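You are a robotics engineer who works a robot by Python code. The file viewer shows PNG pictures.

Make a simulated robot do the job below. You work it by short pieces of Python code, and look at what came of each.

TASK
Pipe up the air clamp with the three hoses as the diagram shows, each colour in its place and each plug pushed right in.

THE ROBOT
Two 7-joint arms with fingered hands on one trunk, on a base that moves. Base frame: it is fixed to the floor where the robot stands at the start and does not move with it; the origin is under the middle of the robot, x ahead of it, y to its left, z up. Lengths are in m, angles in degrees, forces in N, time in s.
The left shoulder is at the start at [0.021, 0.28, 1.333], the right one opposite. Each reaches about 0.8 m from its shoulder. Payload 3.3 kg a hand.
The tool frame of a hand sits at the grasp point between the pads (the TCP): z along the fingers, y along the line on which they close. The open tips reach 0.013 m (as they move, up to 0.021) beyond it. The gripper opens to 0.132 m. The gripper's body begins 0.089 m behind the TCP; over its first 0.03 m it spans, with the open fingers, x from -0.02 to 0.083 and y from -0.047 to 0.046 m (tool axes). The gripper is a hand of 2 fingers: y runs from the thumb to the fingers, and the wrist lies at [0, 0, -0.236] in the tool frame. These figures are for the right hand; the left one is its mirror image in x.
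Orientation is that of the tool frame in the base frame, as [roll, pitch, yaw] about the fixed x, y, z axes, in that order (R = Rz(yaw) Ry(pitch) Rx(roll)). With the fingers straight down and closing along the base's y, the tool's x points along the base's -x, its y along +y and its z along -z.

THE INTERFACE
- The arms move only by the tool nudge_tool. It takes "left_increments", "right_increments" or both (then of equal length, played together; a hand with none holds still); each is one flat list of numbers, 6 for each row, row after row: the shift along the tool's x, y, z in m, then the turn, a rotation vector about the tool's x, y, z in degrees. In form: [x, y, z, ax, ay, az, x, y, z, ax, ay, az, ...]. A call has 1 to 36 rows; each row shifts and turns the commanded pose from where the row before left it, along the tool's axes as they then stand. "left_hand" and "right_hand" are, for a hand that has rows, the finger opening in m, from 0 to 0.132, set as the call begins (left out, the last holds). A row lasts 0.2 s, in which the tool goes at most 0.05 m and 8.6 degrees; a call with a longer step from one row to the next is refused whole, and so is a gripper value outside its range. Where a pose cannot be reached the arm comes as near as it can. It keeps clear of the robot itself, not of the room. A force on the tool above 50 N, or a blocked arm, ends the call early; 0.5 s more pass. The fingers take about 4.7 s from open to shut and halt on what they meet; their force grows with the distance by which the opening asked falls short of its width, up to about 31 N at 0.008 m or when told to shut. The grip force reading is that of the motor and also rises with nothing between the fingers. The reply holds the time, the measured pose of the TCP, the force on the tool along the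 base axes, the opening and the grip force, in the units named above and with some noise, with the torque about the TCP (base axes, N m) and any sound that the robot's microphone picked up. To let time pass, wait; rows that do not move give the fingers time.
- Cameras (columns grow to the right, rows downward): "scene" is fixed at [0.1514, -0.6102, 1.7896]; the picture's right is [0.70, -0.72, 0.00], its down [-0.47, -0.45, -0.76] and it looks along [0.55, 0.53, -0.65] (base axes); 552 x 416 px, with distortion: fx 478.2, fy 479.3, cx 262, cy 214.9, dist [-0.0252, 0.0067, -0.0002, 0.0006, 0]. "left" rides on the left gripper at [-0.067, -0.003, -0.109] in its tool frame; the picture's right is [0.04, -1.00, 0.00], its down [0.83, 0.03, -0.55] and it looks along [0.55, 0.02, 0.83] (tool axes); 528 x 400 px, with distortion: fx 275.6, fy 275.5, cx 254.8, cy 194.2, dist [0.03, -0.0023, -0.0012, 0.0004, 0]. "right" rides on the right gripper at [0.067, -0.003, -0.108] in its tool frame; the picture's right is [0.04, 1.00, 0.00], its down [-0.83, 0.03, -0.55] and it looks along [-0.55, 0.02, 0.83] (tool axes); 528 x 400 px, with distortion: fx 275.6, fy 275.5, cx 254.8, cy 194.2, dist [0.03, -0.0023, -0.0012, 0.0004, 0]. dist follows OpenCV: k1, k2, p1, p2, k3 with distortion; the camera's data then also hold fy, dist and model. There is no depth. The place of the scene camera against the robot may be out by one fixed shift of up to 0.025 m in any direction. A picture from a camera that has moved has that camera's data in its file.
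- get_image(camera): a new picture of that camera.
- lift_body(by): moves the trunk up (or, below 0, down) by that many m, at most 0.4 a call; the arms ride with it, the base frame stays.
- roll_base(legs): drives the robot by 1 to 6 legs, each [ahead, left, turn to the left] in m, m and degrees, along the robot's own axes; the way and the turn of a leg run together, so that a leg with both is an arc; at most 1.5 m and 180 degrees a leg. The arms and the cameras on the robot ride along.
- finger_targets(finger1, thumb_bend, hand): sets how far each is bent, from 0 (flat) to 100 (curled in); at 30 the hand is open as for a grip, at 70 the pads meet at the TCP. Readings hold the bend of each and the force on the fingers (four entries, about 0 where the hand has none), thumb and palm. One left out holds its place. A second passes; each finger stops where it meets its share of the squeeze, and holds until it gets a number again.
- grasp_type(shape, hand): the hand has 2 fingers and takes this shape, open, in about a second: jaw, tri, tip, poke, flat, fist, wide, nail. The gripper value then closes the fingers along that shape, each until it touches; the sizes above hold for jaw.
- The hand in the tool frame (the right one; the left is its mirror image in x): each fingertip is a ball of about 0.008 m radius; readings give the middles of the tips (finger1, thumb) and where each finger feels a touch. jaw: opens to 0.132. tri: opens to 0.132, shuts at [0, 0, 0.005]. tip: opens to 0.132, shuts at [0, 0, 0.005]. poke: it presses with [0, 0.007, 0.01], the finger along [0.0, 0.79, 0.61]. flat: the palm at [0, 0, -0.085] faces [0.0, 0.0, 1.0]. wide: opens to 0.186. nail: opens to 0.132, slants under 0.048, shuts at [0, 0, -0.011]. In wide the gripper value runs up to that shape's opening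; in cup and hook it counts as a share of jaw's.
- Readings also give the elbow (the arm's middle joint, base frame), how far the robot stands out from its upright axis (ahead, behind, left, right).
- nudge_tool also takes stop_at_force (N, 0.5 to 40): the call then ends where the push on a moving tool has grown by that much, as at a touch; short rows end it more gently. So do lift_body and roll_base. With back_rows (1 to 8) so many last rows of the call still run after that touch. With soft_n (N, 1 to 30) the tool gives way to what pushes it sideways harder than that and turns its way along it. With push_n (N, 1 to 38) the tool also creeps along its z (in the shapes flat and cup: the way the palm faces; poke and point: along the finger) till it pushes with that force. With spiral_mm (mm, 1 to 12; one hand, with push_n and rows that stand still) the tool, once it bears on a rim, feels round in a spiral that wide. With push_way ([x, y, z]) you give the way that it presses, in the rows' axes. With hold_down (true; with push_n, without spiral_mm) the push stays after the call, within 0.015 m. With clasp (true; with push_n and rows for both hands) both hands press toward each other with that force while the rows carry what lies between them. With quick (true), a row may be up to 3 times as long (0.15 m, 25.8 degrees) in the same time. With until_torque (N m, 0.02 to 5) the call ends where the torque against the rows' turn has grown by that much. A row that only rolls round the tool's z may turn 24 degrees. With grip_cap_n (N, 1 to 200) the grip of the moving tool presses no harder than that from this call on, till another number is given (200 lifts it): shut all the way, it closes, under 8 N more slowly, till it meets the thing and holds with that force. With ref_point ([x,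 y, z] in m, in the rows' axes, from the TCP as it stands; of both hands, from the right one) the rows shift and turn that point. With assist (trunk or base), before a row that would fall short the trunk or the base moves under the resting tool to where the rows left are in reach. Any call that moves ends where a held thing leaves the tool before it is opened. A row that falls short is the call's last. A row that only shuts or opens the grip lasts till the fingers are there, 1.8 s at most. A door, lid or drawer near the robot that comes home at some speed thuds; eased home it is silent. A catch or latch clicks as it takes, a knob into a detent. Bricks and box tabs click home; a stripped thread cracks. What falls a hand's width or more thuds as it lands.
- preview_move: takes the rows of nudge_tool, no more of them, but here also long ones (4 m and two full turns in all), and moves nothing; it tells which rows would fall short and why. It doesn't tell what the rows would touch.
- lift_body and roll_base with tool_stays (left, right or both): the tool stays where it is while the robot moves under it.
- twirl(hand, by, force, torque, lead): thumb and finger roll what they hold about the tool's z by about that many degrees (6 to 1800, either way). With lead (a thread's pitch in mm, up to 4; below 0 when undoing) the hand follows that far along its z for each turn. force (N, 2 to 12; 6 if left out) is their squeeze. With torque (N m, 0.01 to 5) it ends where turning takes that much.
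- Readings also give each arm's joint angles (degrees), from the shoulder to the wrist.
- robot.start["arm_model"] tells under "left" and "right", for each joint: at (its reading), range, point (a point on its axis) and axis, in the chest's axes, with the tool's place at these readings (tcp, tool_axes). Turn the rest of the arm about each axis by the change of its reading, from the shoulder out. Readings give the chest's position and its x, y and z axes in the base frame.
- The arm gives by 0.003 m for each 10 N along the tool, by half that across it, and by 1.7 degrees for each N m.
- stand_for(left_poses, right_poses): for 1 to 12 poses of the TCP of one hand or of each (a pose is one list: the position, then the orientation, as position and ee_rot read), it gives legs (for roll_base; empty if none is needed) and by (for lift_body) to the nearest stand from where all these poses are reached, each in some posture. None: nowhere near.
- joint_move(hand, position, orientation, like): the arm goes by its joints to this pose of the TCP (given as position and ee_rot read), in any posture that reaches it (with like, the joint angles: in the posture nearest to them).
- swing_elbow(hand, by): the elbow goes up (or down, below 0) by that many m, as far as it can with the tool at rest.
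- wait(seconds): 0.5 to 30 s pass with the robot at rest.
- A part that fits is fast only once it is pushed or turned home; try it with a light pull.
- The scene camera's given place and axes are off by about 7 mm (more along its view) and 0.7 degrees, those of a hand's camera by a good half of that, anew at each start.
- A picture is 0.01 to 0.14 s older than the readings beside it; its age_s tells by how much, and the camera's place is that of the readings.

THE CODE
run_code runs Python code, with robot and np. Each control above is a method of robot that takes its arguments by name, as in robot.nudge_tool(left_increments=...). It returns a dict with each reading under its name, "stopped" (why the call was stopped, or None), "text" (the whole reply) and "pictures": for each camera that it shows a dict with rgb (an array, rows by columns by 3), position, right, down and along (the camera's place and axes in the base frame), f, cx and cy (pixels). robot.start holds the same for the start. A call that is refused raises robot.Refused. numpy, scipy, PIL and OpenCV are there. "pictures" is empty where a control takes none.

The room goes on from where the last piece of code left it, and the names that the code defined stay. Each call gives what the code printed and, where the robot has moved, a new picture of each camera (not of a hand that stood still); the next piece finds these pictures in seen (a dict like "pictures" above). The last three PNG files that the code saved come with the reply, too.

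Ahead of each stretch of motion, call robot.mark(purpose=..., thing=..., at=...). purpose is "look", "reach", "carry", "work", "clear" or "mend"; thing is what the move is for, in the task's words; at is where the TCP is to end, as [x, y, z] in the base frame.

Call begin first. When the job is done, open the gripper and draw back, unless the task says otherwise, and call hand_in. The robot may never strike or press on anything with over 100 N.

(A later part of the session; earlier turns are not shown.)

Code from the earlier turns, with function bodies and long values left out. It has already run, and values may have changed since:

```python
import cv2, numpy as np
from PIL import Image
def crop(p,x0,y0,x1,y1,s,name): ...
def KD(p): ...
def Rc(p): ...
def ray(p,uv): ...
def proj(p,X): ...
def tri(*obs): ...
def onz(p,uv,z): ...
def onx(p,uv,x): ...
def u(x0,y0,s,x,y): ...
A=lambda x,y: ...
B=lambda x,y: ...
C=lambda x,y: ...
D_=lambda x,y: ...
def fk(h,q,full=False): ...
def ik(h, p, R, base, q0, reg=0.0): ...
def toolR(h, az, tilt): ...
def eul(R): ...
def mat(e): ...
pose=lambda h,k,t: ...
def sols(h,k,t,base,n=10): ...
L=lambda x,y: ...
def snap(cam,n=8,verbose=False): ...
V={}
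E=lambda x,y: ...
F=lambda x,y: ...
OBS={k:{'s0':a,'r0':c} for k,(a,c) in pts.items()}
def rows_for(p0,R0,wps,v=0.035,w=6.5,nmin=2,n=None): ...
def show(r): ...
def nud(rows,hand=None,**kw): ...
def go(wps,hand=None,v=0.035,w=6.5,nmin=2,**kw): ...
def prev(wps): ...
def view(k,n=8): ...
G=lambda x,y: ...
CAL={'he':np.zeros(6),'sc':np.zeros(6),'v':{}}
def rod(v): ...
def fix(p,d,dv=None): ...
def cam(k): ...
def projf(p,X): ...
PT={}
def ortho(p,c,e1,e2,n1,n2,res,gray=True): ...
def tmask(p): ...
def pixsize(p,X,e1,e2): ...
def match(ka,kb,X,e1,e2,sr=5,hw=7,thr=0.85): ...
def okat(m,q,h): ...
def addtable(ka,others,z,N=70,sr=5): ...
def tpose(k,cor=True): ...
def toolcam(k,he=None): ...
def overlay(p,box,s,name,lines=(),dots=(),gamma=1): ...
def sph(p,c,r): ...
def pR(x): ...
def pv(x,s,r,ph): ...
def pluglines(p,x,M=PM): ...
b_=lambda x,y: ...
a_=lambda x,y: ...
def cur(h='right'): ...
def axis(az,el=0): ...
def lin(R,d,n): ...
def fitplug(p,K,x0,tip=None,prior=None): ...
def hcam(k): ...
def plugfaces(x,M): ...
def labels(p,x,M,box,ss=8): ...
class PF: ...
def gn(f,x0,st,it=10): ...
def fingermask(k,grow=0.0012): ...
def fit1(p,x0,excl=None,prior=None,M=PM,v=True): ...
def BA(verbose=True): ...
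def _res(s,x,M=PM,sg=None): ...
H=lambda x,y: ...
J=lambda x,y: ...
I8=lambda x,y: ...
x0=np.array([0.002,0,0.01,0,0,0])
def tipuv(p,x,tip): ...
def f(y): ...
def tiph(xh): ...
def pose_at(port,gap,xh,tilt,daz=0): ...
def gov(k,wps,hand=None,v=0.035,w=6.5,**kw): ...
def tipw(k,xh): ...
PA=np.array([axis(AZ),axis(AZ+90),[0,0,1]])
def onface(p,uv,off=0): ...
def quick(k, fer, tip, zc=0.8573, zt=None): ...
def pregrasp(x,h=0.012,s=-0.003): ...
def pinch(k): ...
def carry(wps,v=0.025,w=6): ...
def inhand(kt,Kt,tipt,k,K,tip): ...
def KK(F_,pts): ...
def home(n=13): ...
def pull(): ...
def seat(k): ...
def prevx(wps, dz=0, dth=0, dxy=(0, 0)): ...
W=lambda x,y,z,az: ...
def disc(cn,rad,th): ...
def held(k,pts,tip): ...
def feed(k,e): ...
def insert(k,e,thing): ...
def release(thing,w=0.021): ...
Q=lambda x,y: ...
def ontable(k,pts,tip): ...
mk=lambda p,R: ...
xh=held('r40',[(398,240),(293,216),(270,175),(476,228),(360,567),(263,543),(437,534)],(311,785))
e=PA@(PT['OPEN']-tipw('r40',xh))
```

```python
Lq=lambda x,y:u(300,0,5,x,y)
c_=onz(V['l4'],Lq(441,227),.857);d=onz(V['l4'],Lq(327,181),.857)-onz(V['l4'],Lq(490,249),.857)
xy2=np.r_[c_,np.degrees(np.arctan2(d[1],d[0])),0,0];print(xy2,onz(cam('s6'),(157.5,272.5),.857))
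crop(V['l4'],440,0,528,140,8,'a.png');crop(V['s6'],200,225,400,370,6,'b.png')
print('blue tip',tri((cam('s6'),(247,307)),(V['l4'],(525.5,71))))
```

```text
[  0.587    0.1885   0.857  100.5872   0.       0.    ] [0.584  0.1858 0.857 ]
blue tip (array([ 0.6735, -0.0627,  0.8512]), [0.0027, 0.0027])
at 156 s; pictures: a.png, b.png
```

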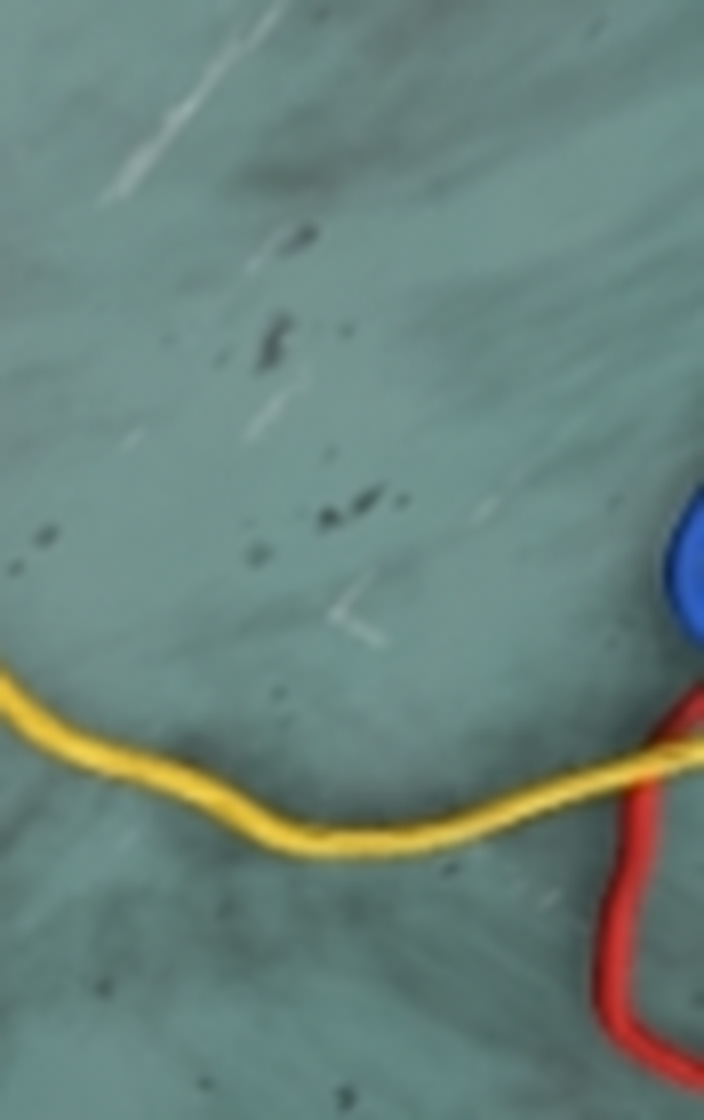

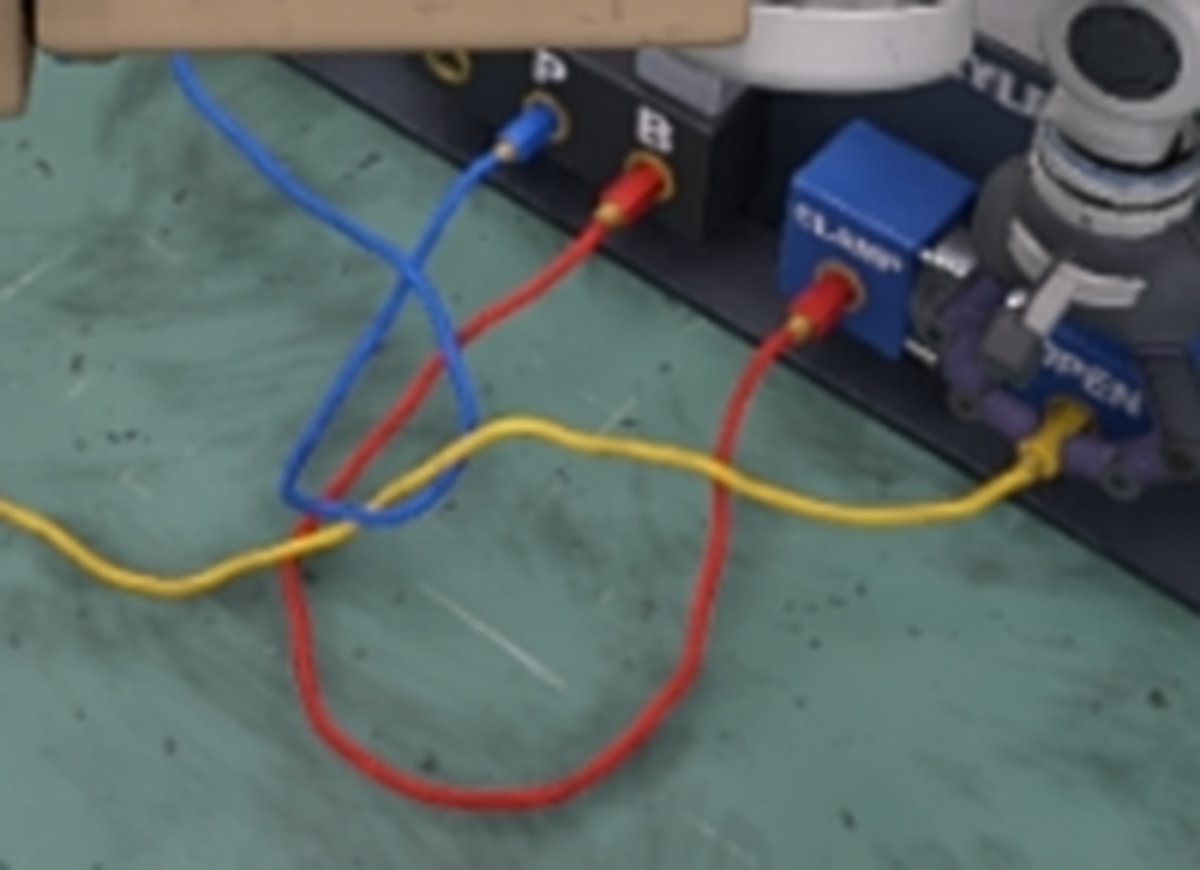

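```python
xy2[:2]=[0.585,0.186];pg,Rg=pregrasp(xy2,0.03)
mk=lambda p,R:[(p+[-0.012,0,0.028],R),W(.825,-.16,.958,8),W(.795,.02,.968,28),W(.67,.15,.94,72),W(.595,.18,.89,98),(pg,Rg)]
p,R=cur();txt=robot.preview_move(right_increments=[float(x) for x in np.ravel(rows_for(p,R,mk(p,R)+[(pg-[0,0,.022],Rg)],v=0.04))])['text'];print(txt)
if txt.startswith('every'):
    r=release('yellow hose plug in cylinder port OPEN',0.024)
    if r['right_gripper_width']>0.018:
        robot.mark(purpose='reach',thing='yellow hose, second plug',at=list(pg-[0,0,.02]))
        r=go(mk(*cur()),v=0.04)
        view('r41');overlay(cam('r41'),(190,120,350,270),7,'a.png',pluglines(cam('r41'),xy2))
```

```text
every row is in reach
right fingertips at the last pose, as now bent (base frame): [[0.569, 0.179, 0.857], [0.593, 0.184, 0.858]]
stopped: None t 159.0
  position [0.8632, -0.2972, 0.9034]
  ee_rot [-179.8, -2.2, -173.8]
  ft_force [-0.5, -0.8, 0.3]
  wrist_torque [-0.02, -0.02, 0.02]
  gripper_width 0.0248
  gripper_force 0.0
  finger forces [0.0, 0.1, 0.0, 0.0, 0.1, 0.0]
  fingertips [[0.0, 0.0201, -0.0106], [-0.0003, -0.0208, -0.0106]]
  joint angles [86.6, 78.8, -114.1, 56.5, -68.0, 14.3, 6.1]
  > right_mean force: [0.54, -0.37, 0.35]
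  > right joints allow a turn about the tool's z of: [170.0, -180.0]
stopped: None t 164.8
  position [0.5808, 0.1809, 0.8669]
  ee_rot [179.6, -0.2, -79.3]
  ft_force [-0.7, -0.4, 0.3]
  wrist_torque [-0.03, 0.03, 0.03]
  gripper_width 0.0248
  gripper_force 0.0
  finger forces [0.0, 0.0, 0.0, 0.0, 0.0, 0.0]
  fingertips [[0.0, 0.0201, -0.0106], [-0.0003, -0.0208, -0.0106]]
  joint angles [84.2, 8.7, -116.9, 113.5, -66.5, -16.2, 34.1]
  > right joints allow a turn about the tool's z of: [140.0, -210.0]
r41 cam in tool [ 0.067 -0.003 -0.108]
at 165 s; pictures: scene, right, a.png
```

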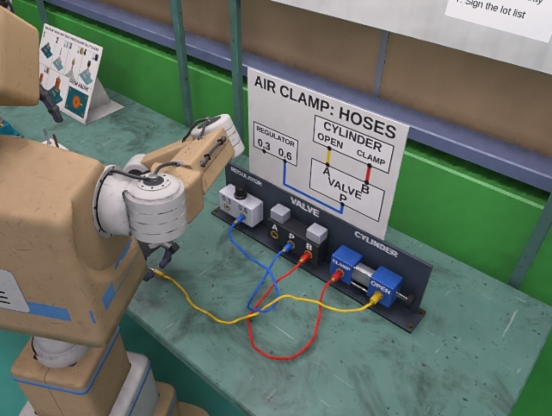

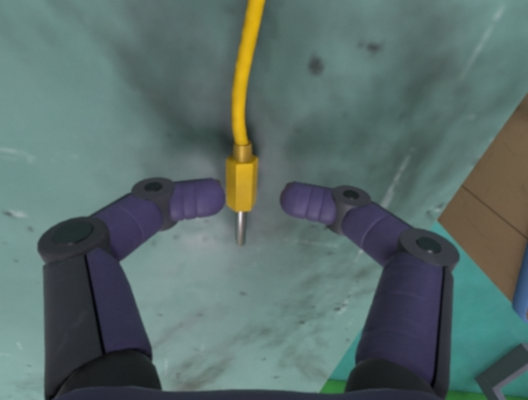

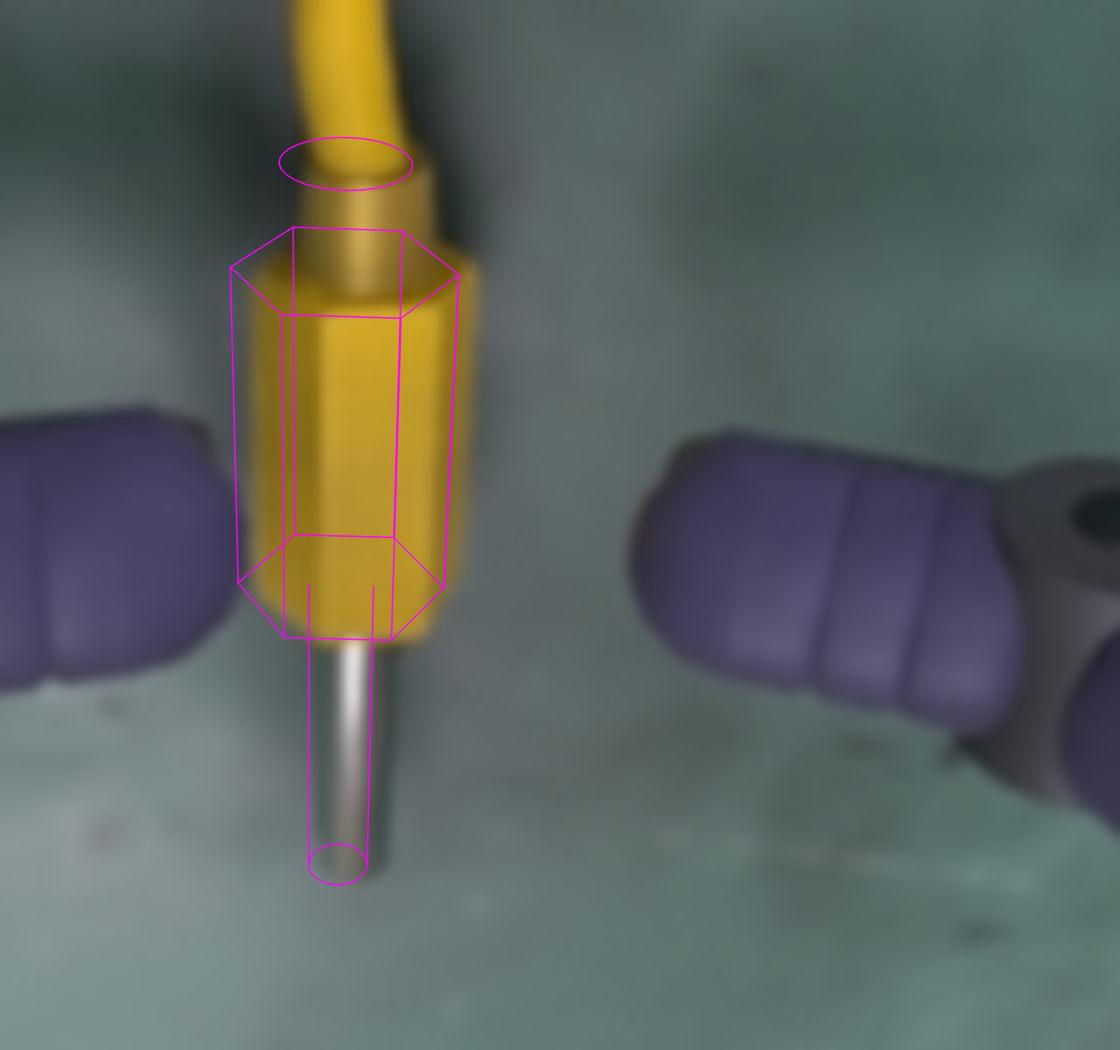

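```python
xy2=fitplug(cam('r41'),KK(Q,[(445,308),(322,310),(248,274),(480,262),(428,640),(320,643),(462,585),(252,596)]),xy2,Q(352,882),prior=lambda x:(x[2]-0.8575)/.0005)
pg,Rg=pregrasp(xy2,0.0112)
r=go([(np.r_[pg[:2],pg[2]+0.010],Rg),(pg,Rg)],v=0.008)
r=pinch('r42')
for z in (0.88,0.9,0.92):print(z,[onz(cam('s6'),q,z)[:2].round(3).tolist() for q in [(231,228),(230,236),(240,249),(250,257),(268,268),(276,285)]])
```

```text
plug [  0.5837   0.185    0.858  100.2944   0.0297 -10.0548] +- [0.0001 0.0003 0.0004 0.1819 0.3733 0.8106] rms 1.25
stopped: None t 165.8
  position [0.5848, 0.1809, 0.8505]
  ee_rot [-179.7, 0.3, -79.7]
  ft_force [0.3, 0.0, -0.3]
  wrist_torque [-0.01, -0.03, -0.02]
  gripper_width 0.0248
  gripper_force 0.0
  finger forces [0.1, 0.0, 0.1, 0.0, 0.1, 0.0]
  fingertips [[0.0, 0.0201, -0.0106], [-0.0003, -0.0208, -0.0106]]
  joint angles [82.0, 8.9, -118.2, 110.9, -64.8, -18.5, 31.6]
  > right joints allow a turn about the tool's z of: [140.0, -210.0]
stopped: None t 167.4
  position [0.5855, 0.1828, 0.8464]
  ee_rot [-179.7, 0.4, -79.8]
  ft_force [0.5, -0.7, 3.5]
  wrist_torque [0.01, 0.04, 0.0]
  gripper_width 0.025
  gripper_force 0.1
  finger forces [2.7, 0.0, 0.1, 0.0, 1.5, 0.0]
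  fingertips [[0.0, 0.0201, -0.0106], [0.0002, -0.0201, -0.012]]
  joint angles [81.5, 9.0, -118.5, 110.3, -64.4, -18.8, 31.0]
  > right_mean force: [-0.01, -0.44, 1.51]
  > right_touch: [[0.0006, 0.0168, -0.0034], [-0.0001, -0.0201, -0.0031]]
  > right joints allow a turn about the tool's z of: [140.0, -210.0]
stopped: None t 169.6
  position [0.5863, 0.1815, 0.8455]
  ee_rot [-179.8, 0.4, -79.7]
  ft_force [-1.3, -0.3, 4.0]
  wrist_torque [0.01, 0.05, -0.02]
  gripper_width 0.011
  gripper_force 11.8
  finger forces [12.9, 0.1, 0.1, 0.0, 9.5, 0.0]
  fingertips [[-0.0005, 0.0121, -0.0119], [-0.0007, -0.0131, -0.0131]]
  joint angles [81.4, 9.0, -118.5, 110.1, -64.2, -18.8, 30.7]
  > right_mean force: [-0.48, 0.25, 3.32]
  > right_touch: [[-0.0002, 0.0081, -0.0088], [0.0, -0.0077, -0.0138]]
  > right joints allow a turn about the tool's z of: [140.0, -210.0]
r42 cam in tool [ 0.067 -0.003 -0.108]
0.88 [[0.822, 0.154], [0.798, 0.132], [0.781, 0.074], [0.778, 0.033], [0.782, -0.029], [0.754, -0.083]]
0.9 [[0.808, 0.137], [0.783, 0.115], [0.767, 0.059], [0.765, 0.019], [0.769, -0.041], [0.741, -0.095]]
0.92 [[0.793, 0.12], [0.769, 0.099], [0.753, 0.044], [0.751, 0.005], [0.755, -0.054], [0.728, -0.106]]
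at 170 s; pictures: scene, right, b.png
```

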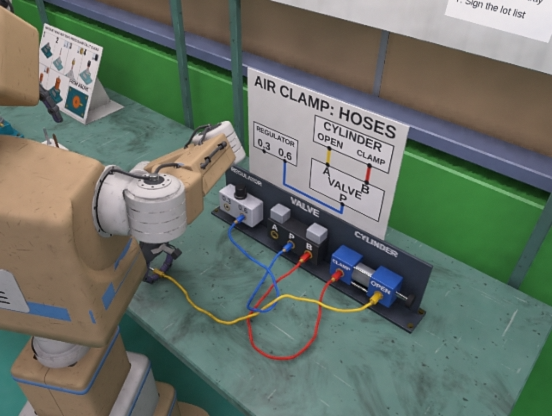

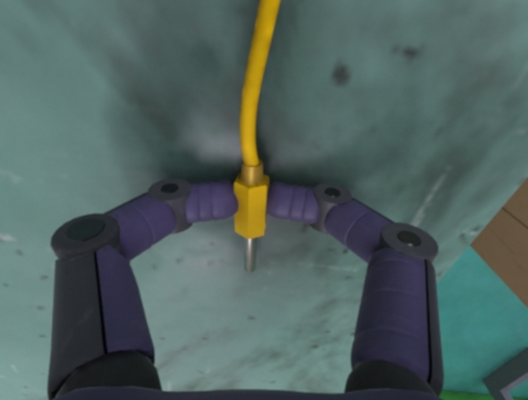

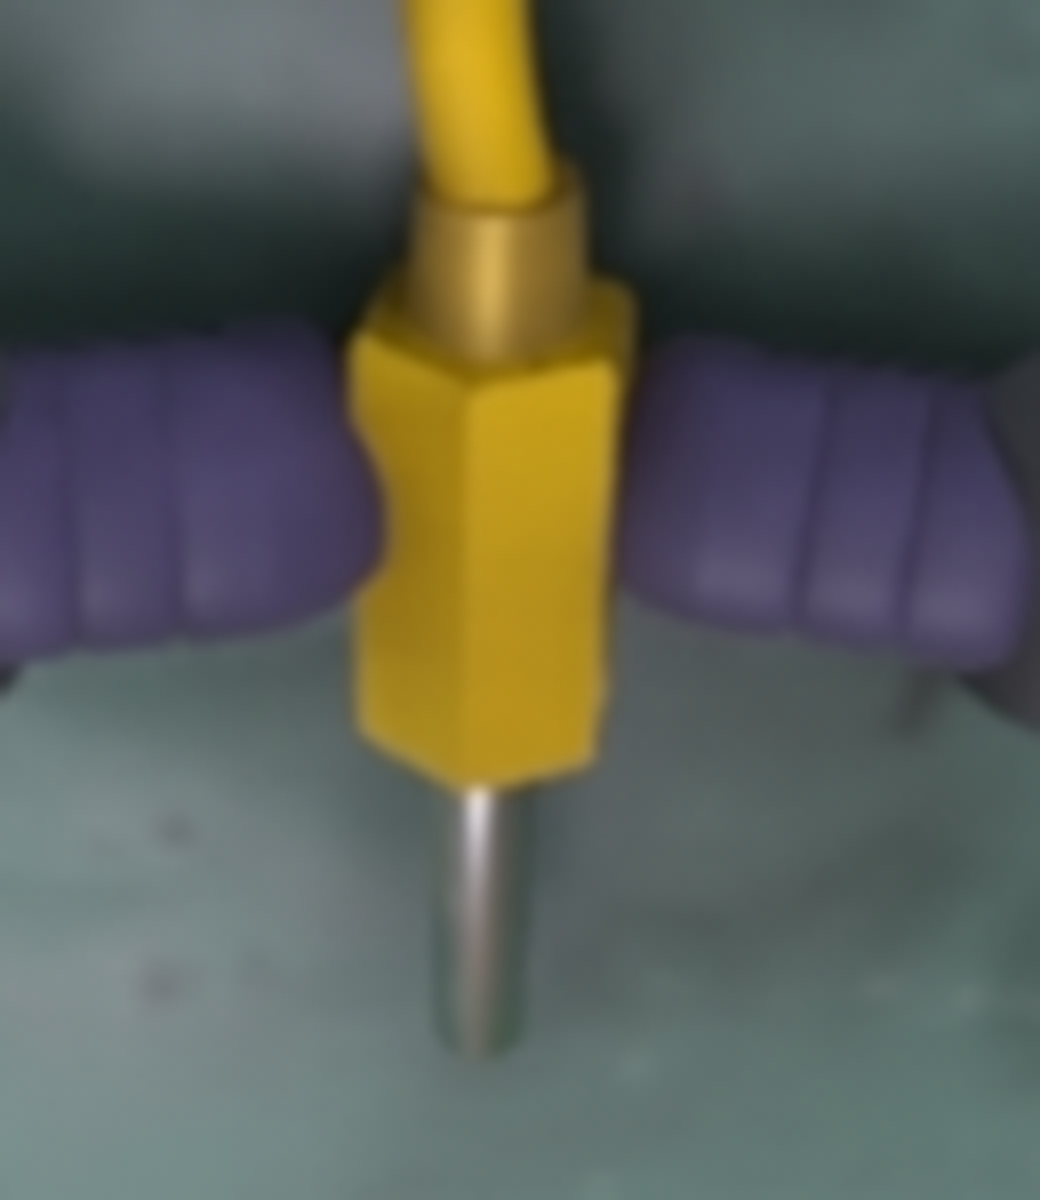

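```python
xt=fitplug(hcam('r42'),KK(I8,[(616,362),(470,390),(349,338),(637,298),(596,762),(463,793),(608,690),(357,732)]),x0,I8(478,1063),prior=lambda x:(x[2]-0.0116)/.0003)
port=PT['A'].copy();port[2]=0.9124;tg=pose_at(port,0.014,xt,-1)
wps=[W(.62,.165,.9,85),W(.70,.10,.935,48),W(.785,.03,.932,8),tg];prev(wps+[pose_at(port,-0.031,xt,-1)])
robot.mark(purpose='carry',thing='yellow hose plug to valve port A',at=list(tg[0]))
r=carry(wps,v=0.02)
view('r43');overlay(V['r43'],(190,140,320,340),6,'a.png',gamma=.75);V['s7']=snap('scene',6);crop(V['s7'],150,200,430,380,4,'b.png')
```

```text
plug [  0.0025  -0.0007   0.0115   0.6603   0.1041 -19.6032] +- [0.0002 0.0001 0.0003 0.1616 0.2739 0.659 ] rms 1.35
every row is in reach
right fingertips at the last pose, as now bent (base frame): [[0.849, 0.036, 0.912], [0.85, 0.01, 0.913]]
22 rows
stopped: None t 175.1
  position [0.8045, 0.0219, 0.9006]
  ee_rot [-179.8, -0.6, -177.0]
  ft_force [0.4, -1.1, 0.0]
  wrist_torque [0.01, 0.02, 0.01]
  gripper_width 0.0112
  gripper_force 11.9
  finger forces [9.4, 0.0, 0.1, 0.1, 9.5, 0.0]
  fingertips [[0.0006, 0.0108, -0.0127], [0.0004, -0.0132, -0.0125]]
  joint angles [91.2, 52.1, -114.5, 98.9, -66.7, -2.6, 74.9]
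  > right_touch: [[0.0007, 0.0066, -0.0111], [0.0003, -0.0083, -0.0127]]
  > right joints allow a turn about the tool's z of: [100.0, -250.0]
r43 cam in tool [ 0.067 -0.003 -0.108]
at 175 s; pictures: scene, right, a.png, b.png
```

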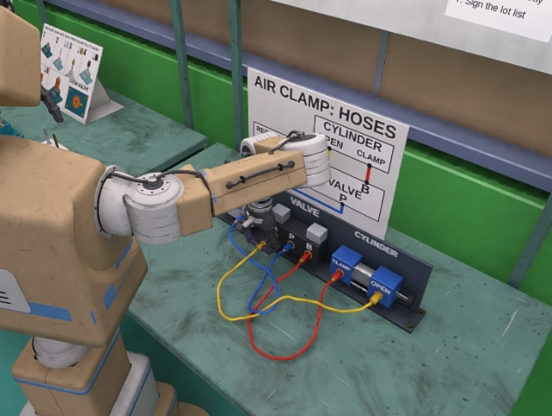

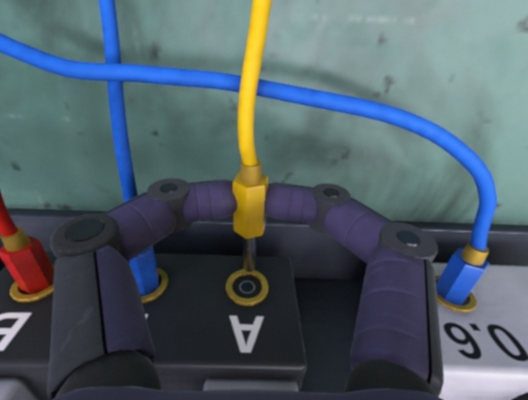

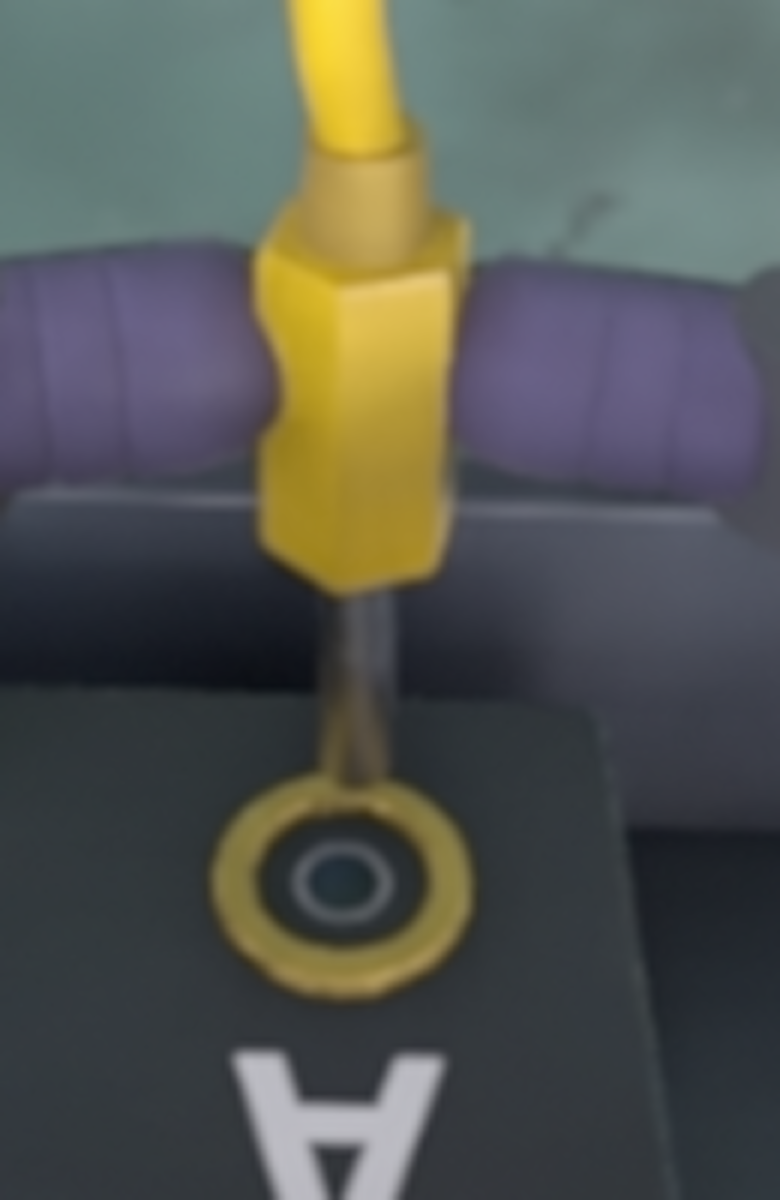

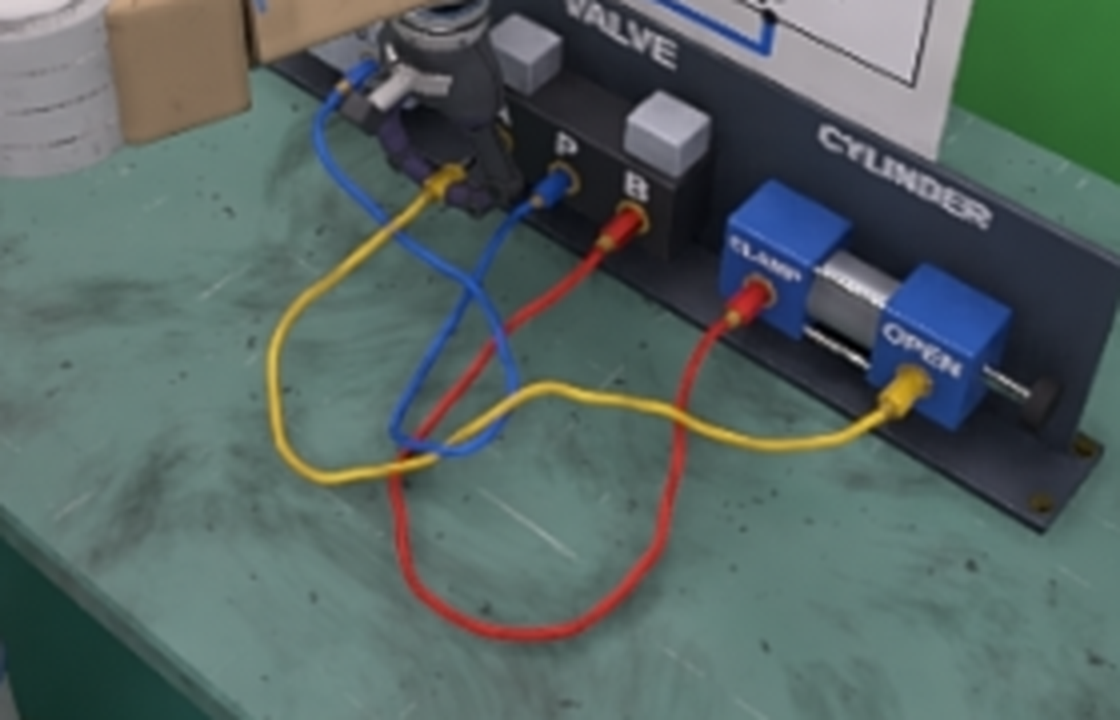

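```python
xh=held('r43',[(452,268),(342,290),(254,255),(472,220),(440,573),(339,597),(455,517),(259,543)],(356,790))
OBS['A']['r43']=J(343,883);addtable('r43',['r16','r26','r39','r17'],CAL['z'],N=30);BA(['A','P'])
e=PA@(PT['A']-tipw('r43',xh));print('port - tip',e,tiph(xh),CAL['v']['r43'])
if np.abs(e[1:]).max()<0.0025 and abs(PT['A'][2]-0.912)<0.0012:
    e[2]-=0.0003
    r=insert('r43',e,'yellow hose plug into valve port A')
```

```text
plug [  0.0022  -0.0011   0.0116   0.9529  -0.5637 -18.0946] +- [0.0003 0.0001 0.0004 0.1614 0.3257 0.6574] rms 1.83
r43 table features 5
he [ 0.0007 -0.0003 -0.0056 -0.001   0.005   0.0038] +- [0.0002 0.0003 0.0005 0.0008 0.0009 0.0009]
table z 0.8497 0.0006
{'r0': (59, 0.16), 'r1': (83, 0.12), 'r11': (20, 0.08), 'r16': (37, 0.16), 'r17': (24, 0.11), 'r2': (88, 0.13), 'r23': (24, 0.12), 'r26': (17, 0.08), 'r29': (16, 0.06), 'r3': (74, 0.07), 'r33': (14, 0.15), 'r36': (13, 0.09), 'r39': (7, 0.12), 'r4': (43, 0.1), 'r40': (9, 0.08), 'r43': (6, 0.23), 'r7': (59, 0.06), 'r9': (11, 0.07), 's0': (96, 0.17)}
A [0.8632 0.0245 0.9116] [0.0007 0.0004 0.0007]
P [ 0.8651 -0.0325  0.9124] [0.001  0.0004 0.0009]
port - tip [ 0.0158 -0.001  -0.0007] [ 0.0449 -0.0004  0.0112] [-0.001  -0.0006  0.0005  0.      0.0003 -0.0005]
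stopped: None t 177.5
  position [0.827, 0.0225, 0.8993]
  ee_rot [-179.7, -0.8, -177.0]
  ft_force [-1.0, 0.3, 0.4]
  wrist_torque [0.01, -0.02, -0.03]
  gripper_width 0.0113
  gripper_force 12.1
  finger forces [9.2, 0.1, 0.0, 0.0, 9.5, 0.0]
  fingertips [[0.0006, 0.0108, -0.0127], [0.0004, -0.0132, -0.0125]]
  joint angles [91.0, 50.2, -114.6, 91.3, -66.2, 0.3, 69.9]
  > right_touch: [[0.0, 0.0058, -0.0118], [-0.0002, -0.008, -0.013]]
  > right joints allow a turn about the tool's z of: [110.0, -250.0]
depth [ 0.0082  0.0001 -0.0015]
r43f cam in tool [ 0.067 -0.003 -0.108]
shift in fingers [-1  0] 0.96192044
stopped: None t 180.4
  position [0.849, 0.0227, 0.9]
  ee_rot [-179.8, -0.9, -176.7]
  ft_force [-22.2, -1.3, 1.7]
  wrist_torque [0.07, -0.28, 0.02]
  gripper_width 0.0098
  gripper_force 28.0
  finger forces [24.0, 0.1, 0.0, 0.0, 24.4, 0.1]
  fingertips [[0.0006, 0.0108, -0.0127], [-0.0002, -0.0136, -0.0114]]
  joint angles [90.5, 47.2, -115.0, 82.1, -66.0, 4.1, 64.3]
  > right_mean force: [-13.58, -1.18, 0.9]
  > right_touch: [[0.0003, 0.0068, -0.0121], [-0.0004, -0.0072, -0.0124]]
  > right joints allow a turn about the tool's z of: [120.0, -240.0]
  > heard: snap
depth [ 0.031  -0.0003 -0.0015]
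r43a cam in tool [ 0.067 -0.003 -0.108]
stopped: None t 181.9
  position [0.8476, 0.0235, 0.8984]
  ee_rot [-180.0, -0.7, -177.1]
  ft_force [8.7, -0.9, 0.2]
  wrist_torque [-0.02, 0.14, -0.01]
  gripper_width 0.0093
  gripper_force 28.0
  finger forces [23.6, 0.0, 0.1, 0.0, 24.4, 0.0]
  fingertips [[0.0006, 0.0108, -0.0127], [-0.0002, -0.0136, -0.0114]]
  joint angles [90.7, 48.7, -114.1, 85.7, -66.4, 2.3, 66.4]
  > right_mean force: [1.85, -0.82, 0.83]
  > right_touch: [[0.0002, 0.0073, -0.0123], [-0.0002, -0.0067, -0.0137]]
  > right joints allow a turn about the tool's z of: [110.0, -250.0]
depth [ 0.0288 -0.0001 -0.0008]
r43b cam in tool [ 0.067 -0.003 -0.108]
at 182 s; pictures: scene, right, c.png, b.png, a.png
```

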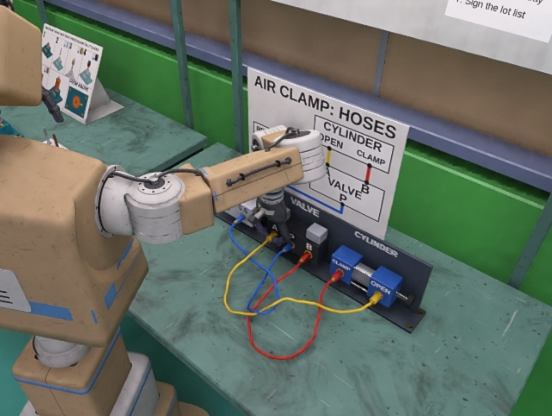

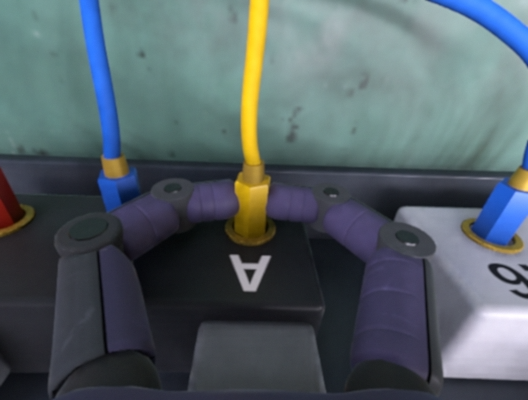

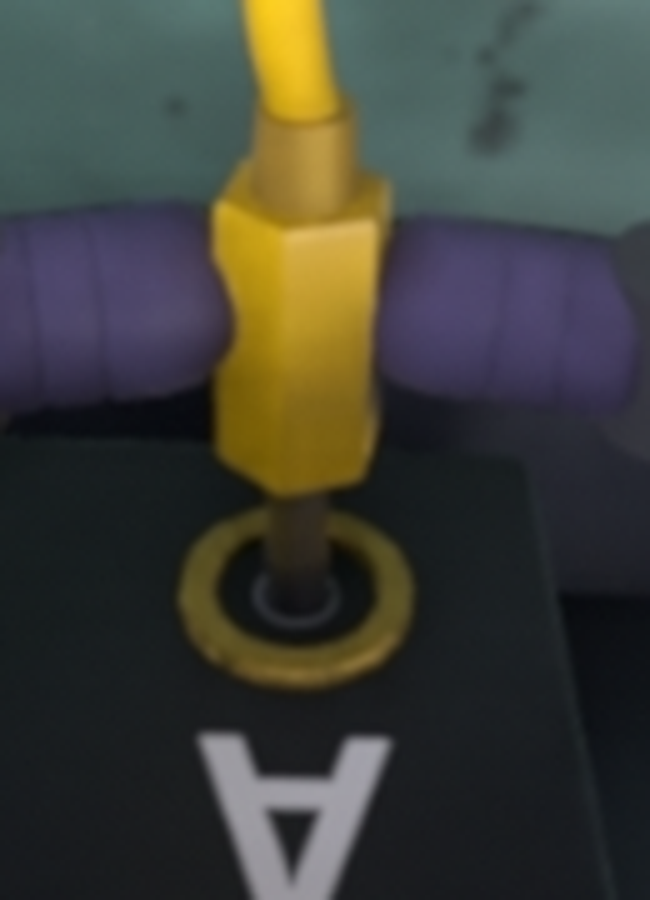

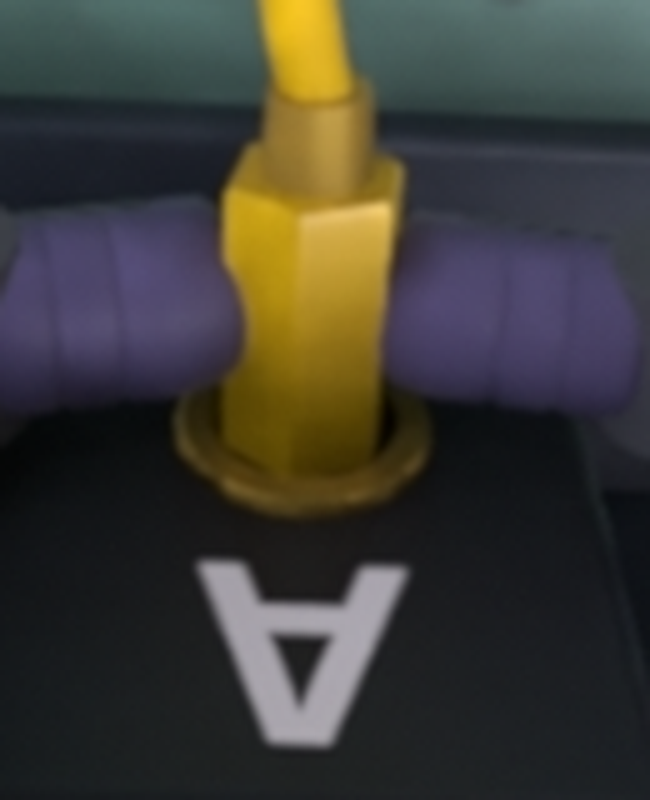

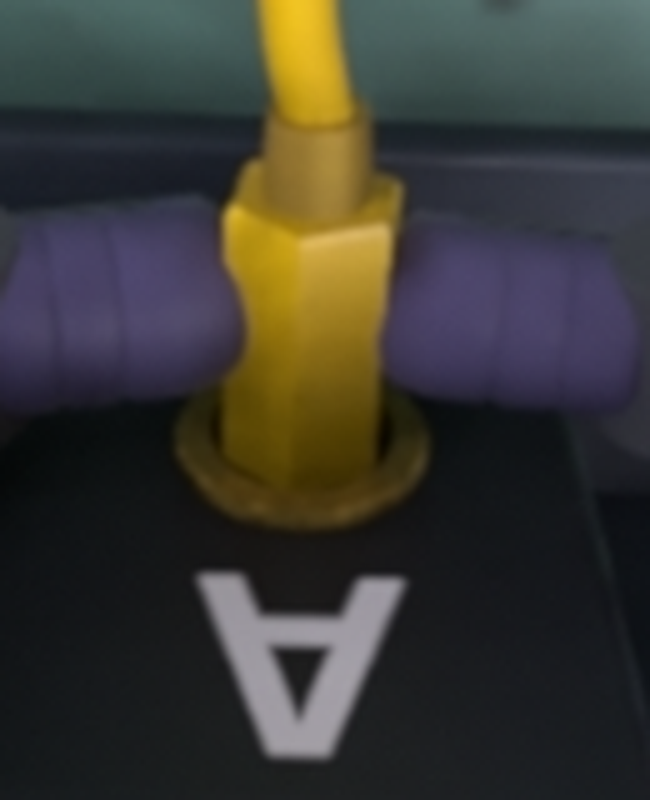

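```python
p,R=cur();end=([0.70,0.06,1.04],toolR('right',0,8));prev([(p+[-0.012,0,0.028],R),(p+[-0.035,0,0.06],R),end])
r=release('yellow hose plug in valve port A',0.021)
if r['right_gripper_width']>0.018:
    p,R=cur();robot.mark(purpose='clear',thing='air clamp',at=end[0])
    r=go([(p+[-0.010,0,0.028],R),(p+[-0.035,0.004,0.06],R)])
    r=go([end],hand=0.1,v=0.025,grip_cap_n=200)
    view('r44');V['s8']=snap('scene',10)
    Image.fromarray(np.clip(V['r44']['rgb'][::-1,::-1],0,255).astype(np.uint8)).resize((1320,1000),Image.LANCZOS).save('a.png');crop(V['s8'],200,60,450,370,4,'b.png')
```

```text
every row is in reach
right fingertips at the last pose, as now bent (base frame): [[0.696, 0.069, 1.05], [0.696, 0.045, 1.05]]
stopped: None t 184.1
  position [0.8489, 0.0234, 0.9002]
  ee_rot [179.9, -0.8, -177.1]
  ft_force [-0.1, -1.0, 0.1]
  wrist_torque [-0.02, 0.03, -0.01]
  gripper_width 0.0203
  gripper_force 0.0
  finger forces [0.0, 0.1, 0.0, 0.0, 0.0, 0.1]
  fingertips [[0.0, 0.0175, -0.0108], [-0.0001, -0.0179, -0.0119]]
  joint angles [90.7, 48.5, -114.1, 84.9, -66.4, 2.7, 65.8]
  > right_mean force: [0.09, -0.03, 0.08]
  > right joints allow a turn about the tool's z of: [110.0, -250.0]
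stopped: None t 185.3
  position [0.8092, 0.0278, 0.9586]
  ee_rot [179.9, -0.7, -177.1]
  ft_force [-0.2, 0.4, 0.1]
  wrist_torque [0.01, -0.03, 0.01]
  gripper_width 0.0206
  gripper_force 0.0
  finger forces [0.0, 0.0, 0.0, 0.0, 0.0, 0.0]
  fingertips [[0.0, 0.0175, -0.0108], [-0.0002, -0.0191, -0.0114]]
  joint angles [100.4, 52.6, -114.1, 102.2, -73.1, 3.0, 77.7]
  > right joints allow a turn about the tool's z of: [90.0, -250.0]
stopped: None t 187.4
  position [0.7013, 0.059, 1.0367]
  ee_rot [-179.9, 7.9, -179.7]
  ft_force [-0.2, -0.8, -0.1]
  wrist_torque [0.01, 0.01, 0.0]
  gripper_width 0.098
  gripper_force 0.0
  finger forces [0.0, 0.0, 0.0, 0.0, 0.1, 0.0]
  fingertips [[0.0, 0.0583, 0.0048], [0.0001, -0.0576, 0.0048]]
  joint angles [122.7, 41.4, -119.3, 141.1, -72.4, 3.3, 126.6]
  > right joints allow a turn about the tool's z of: [40.0, -290.0]
r44 cam in tool [ 0.067 -0.003 -0.108]
at 187 s; pictures: scene, right, a.png, b.png
```

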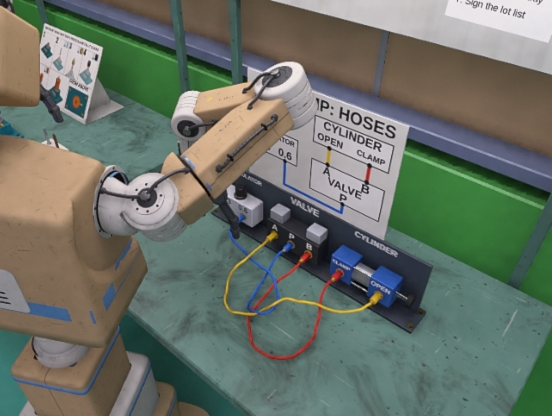

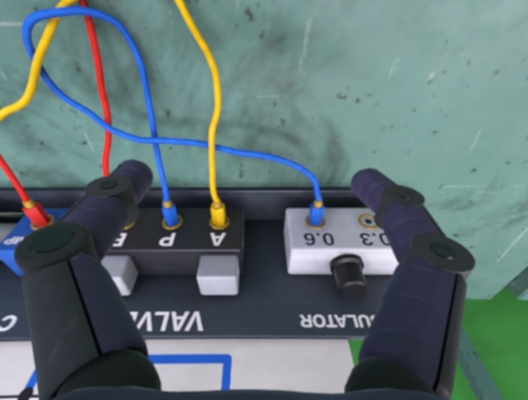

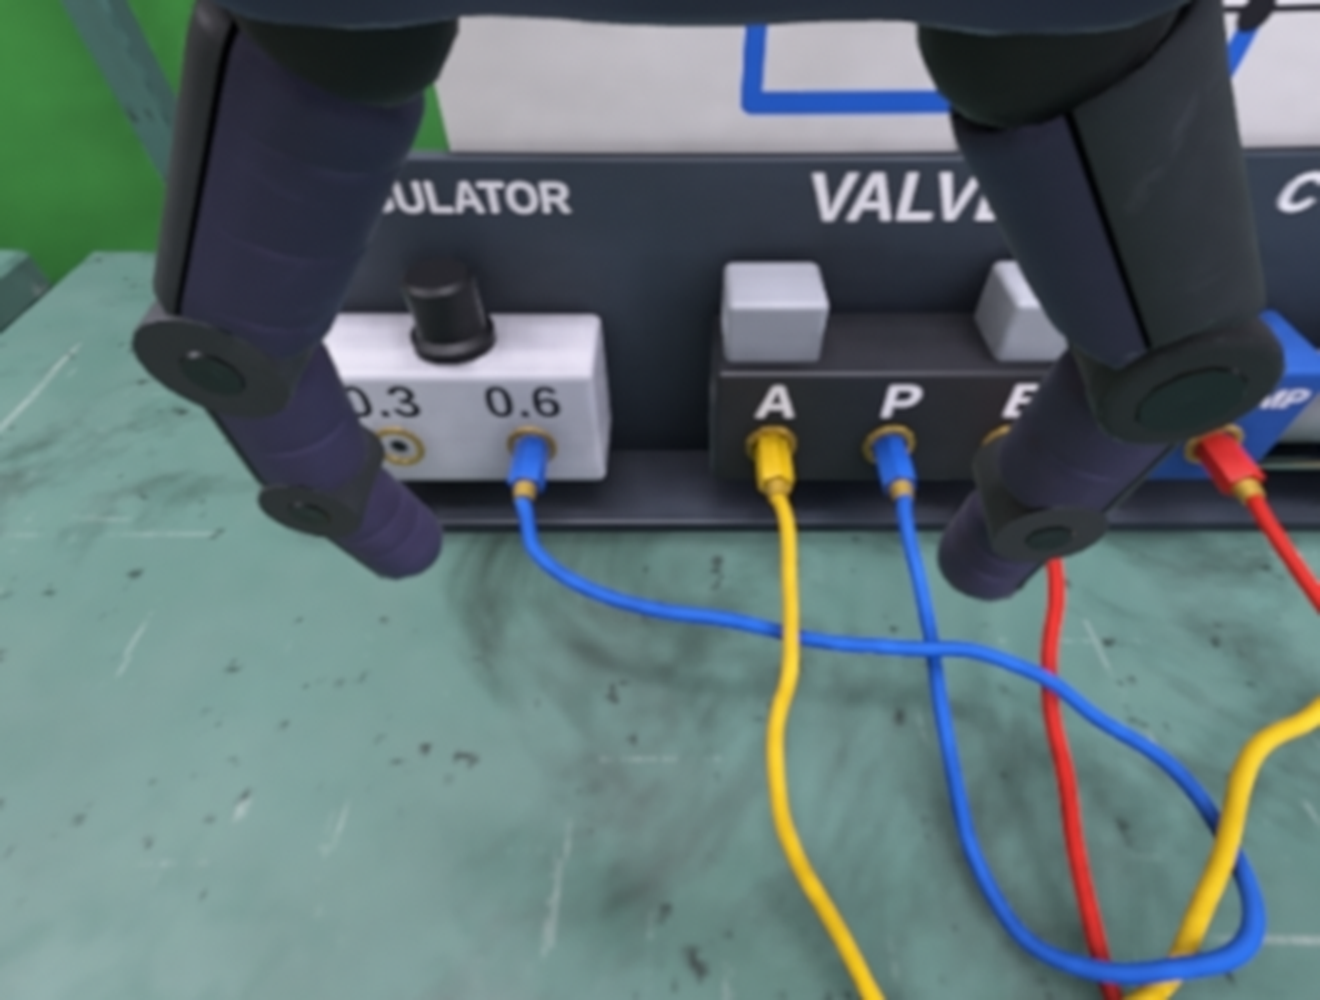

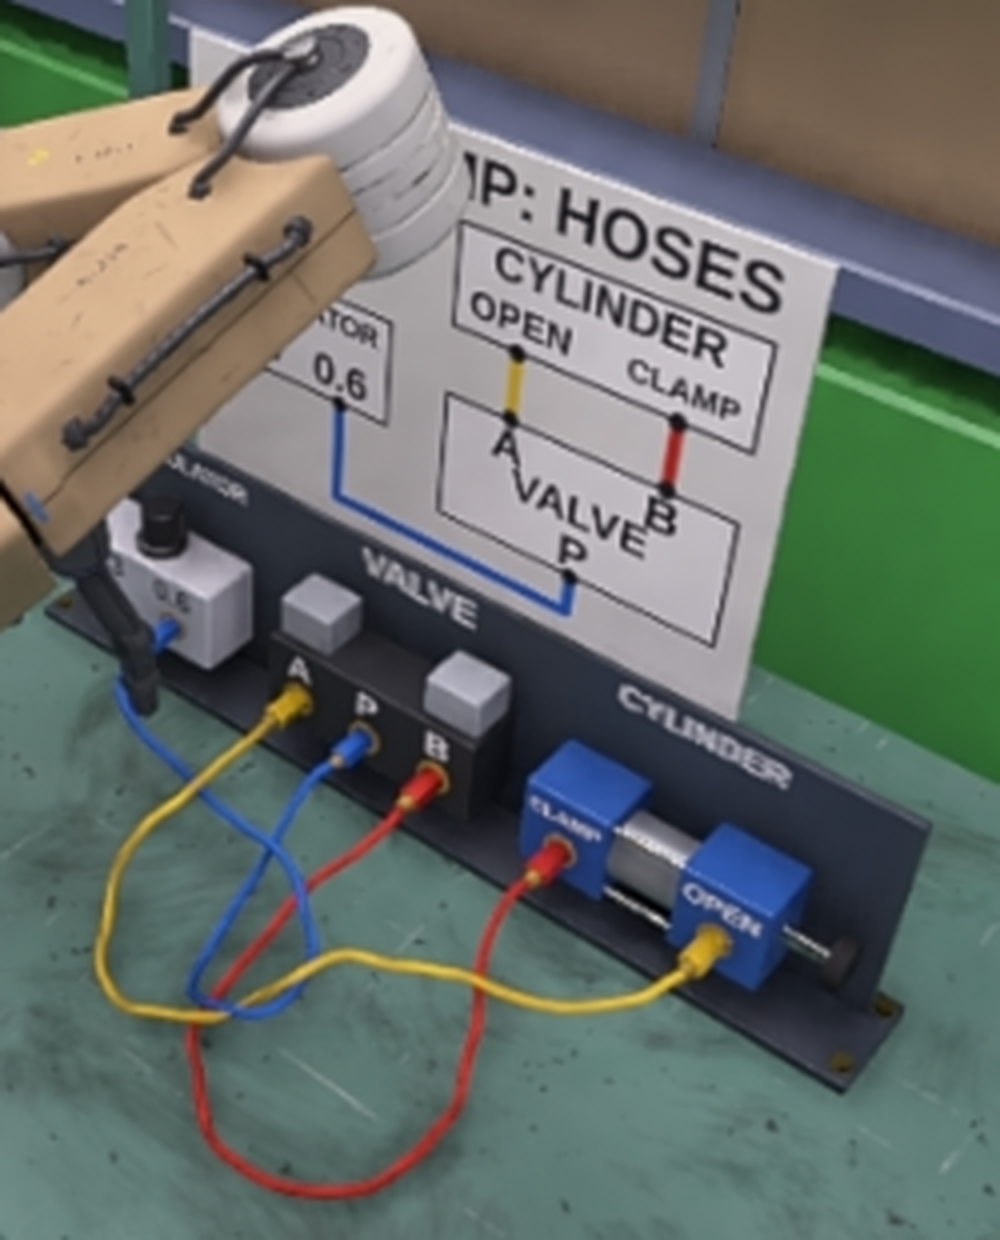

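Request:
hand_in()

```text
Handed in.
```

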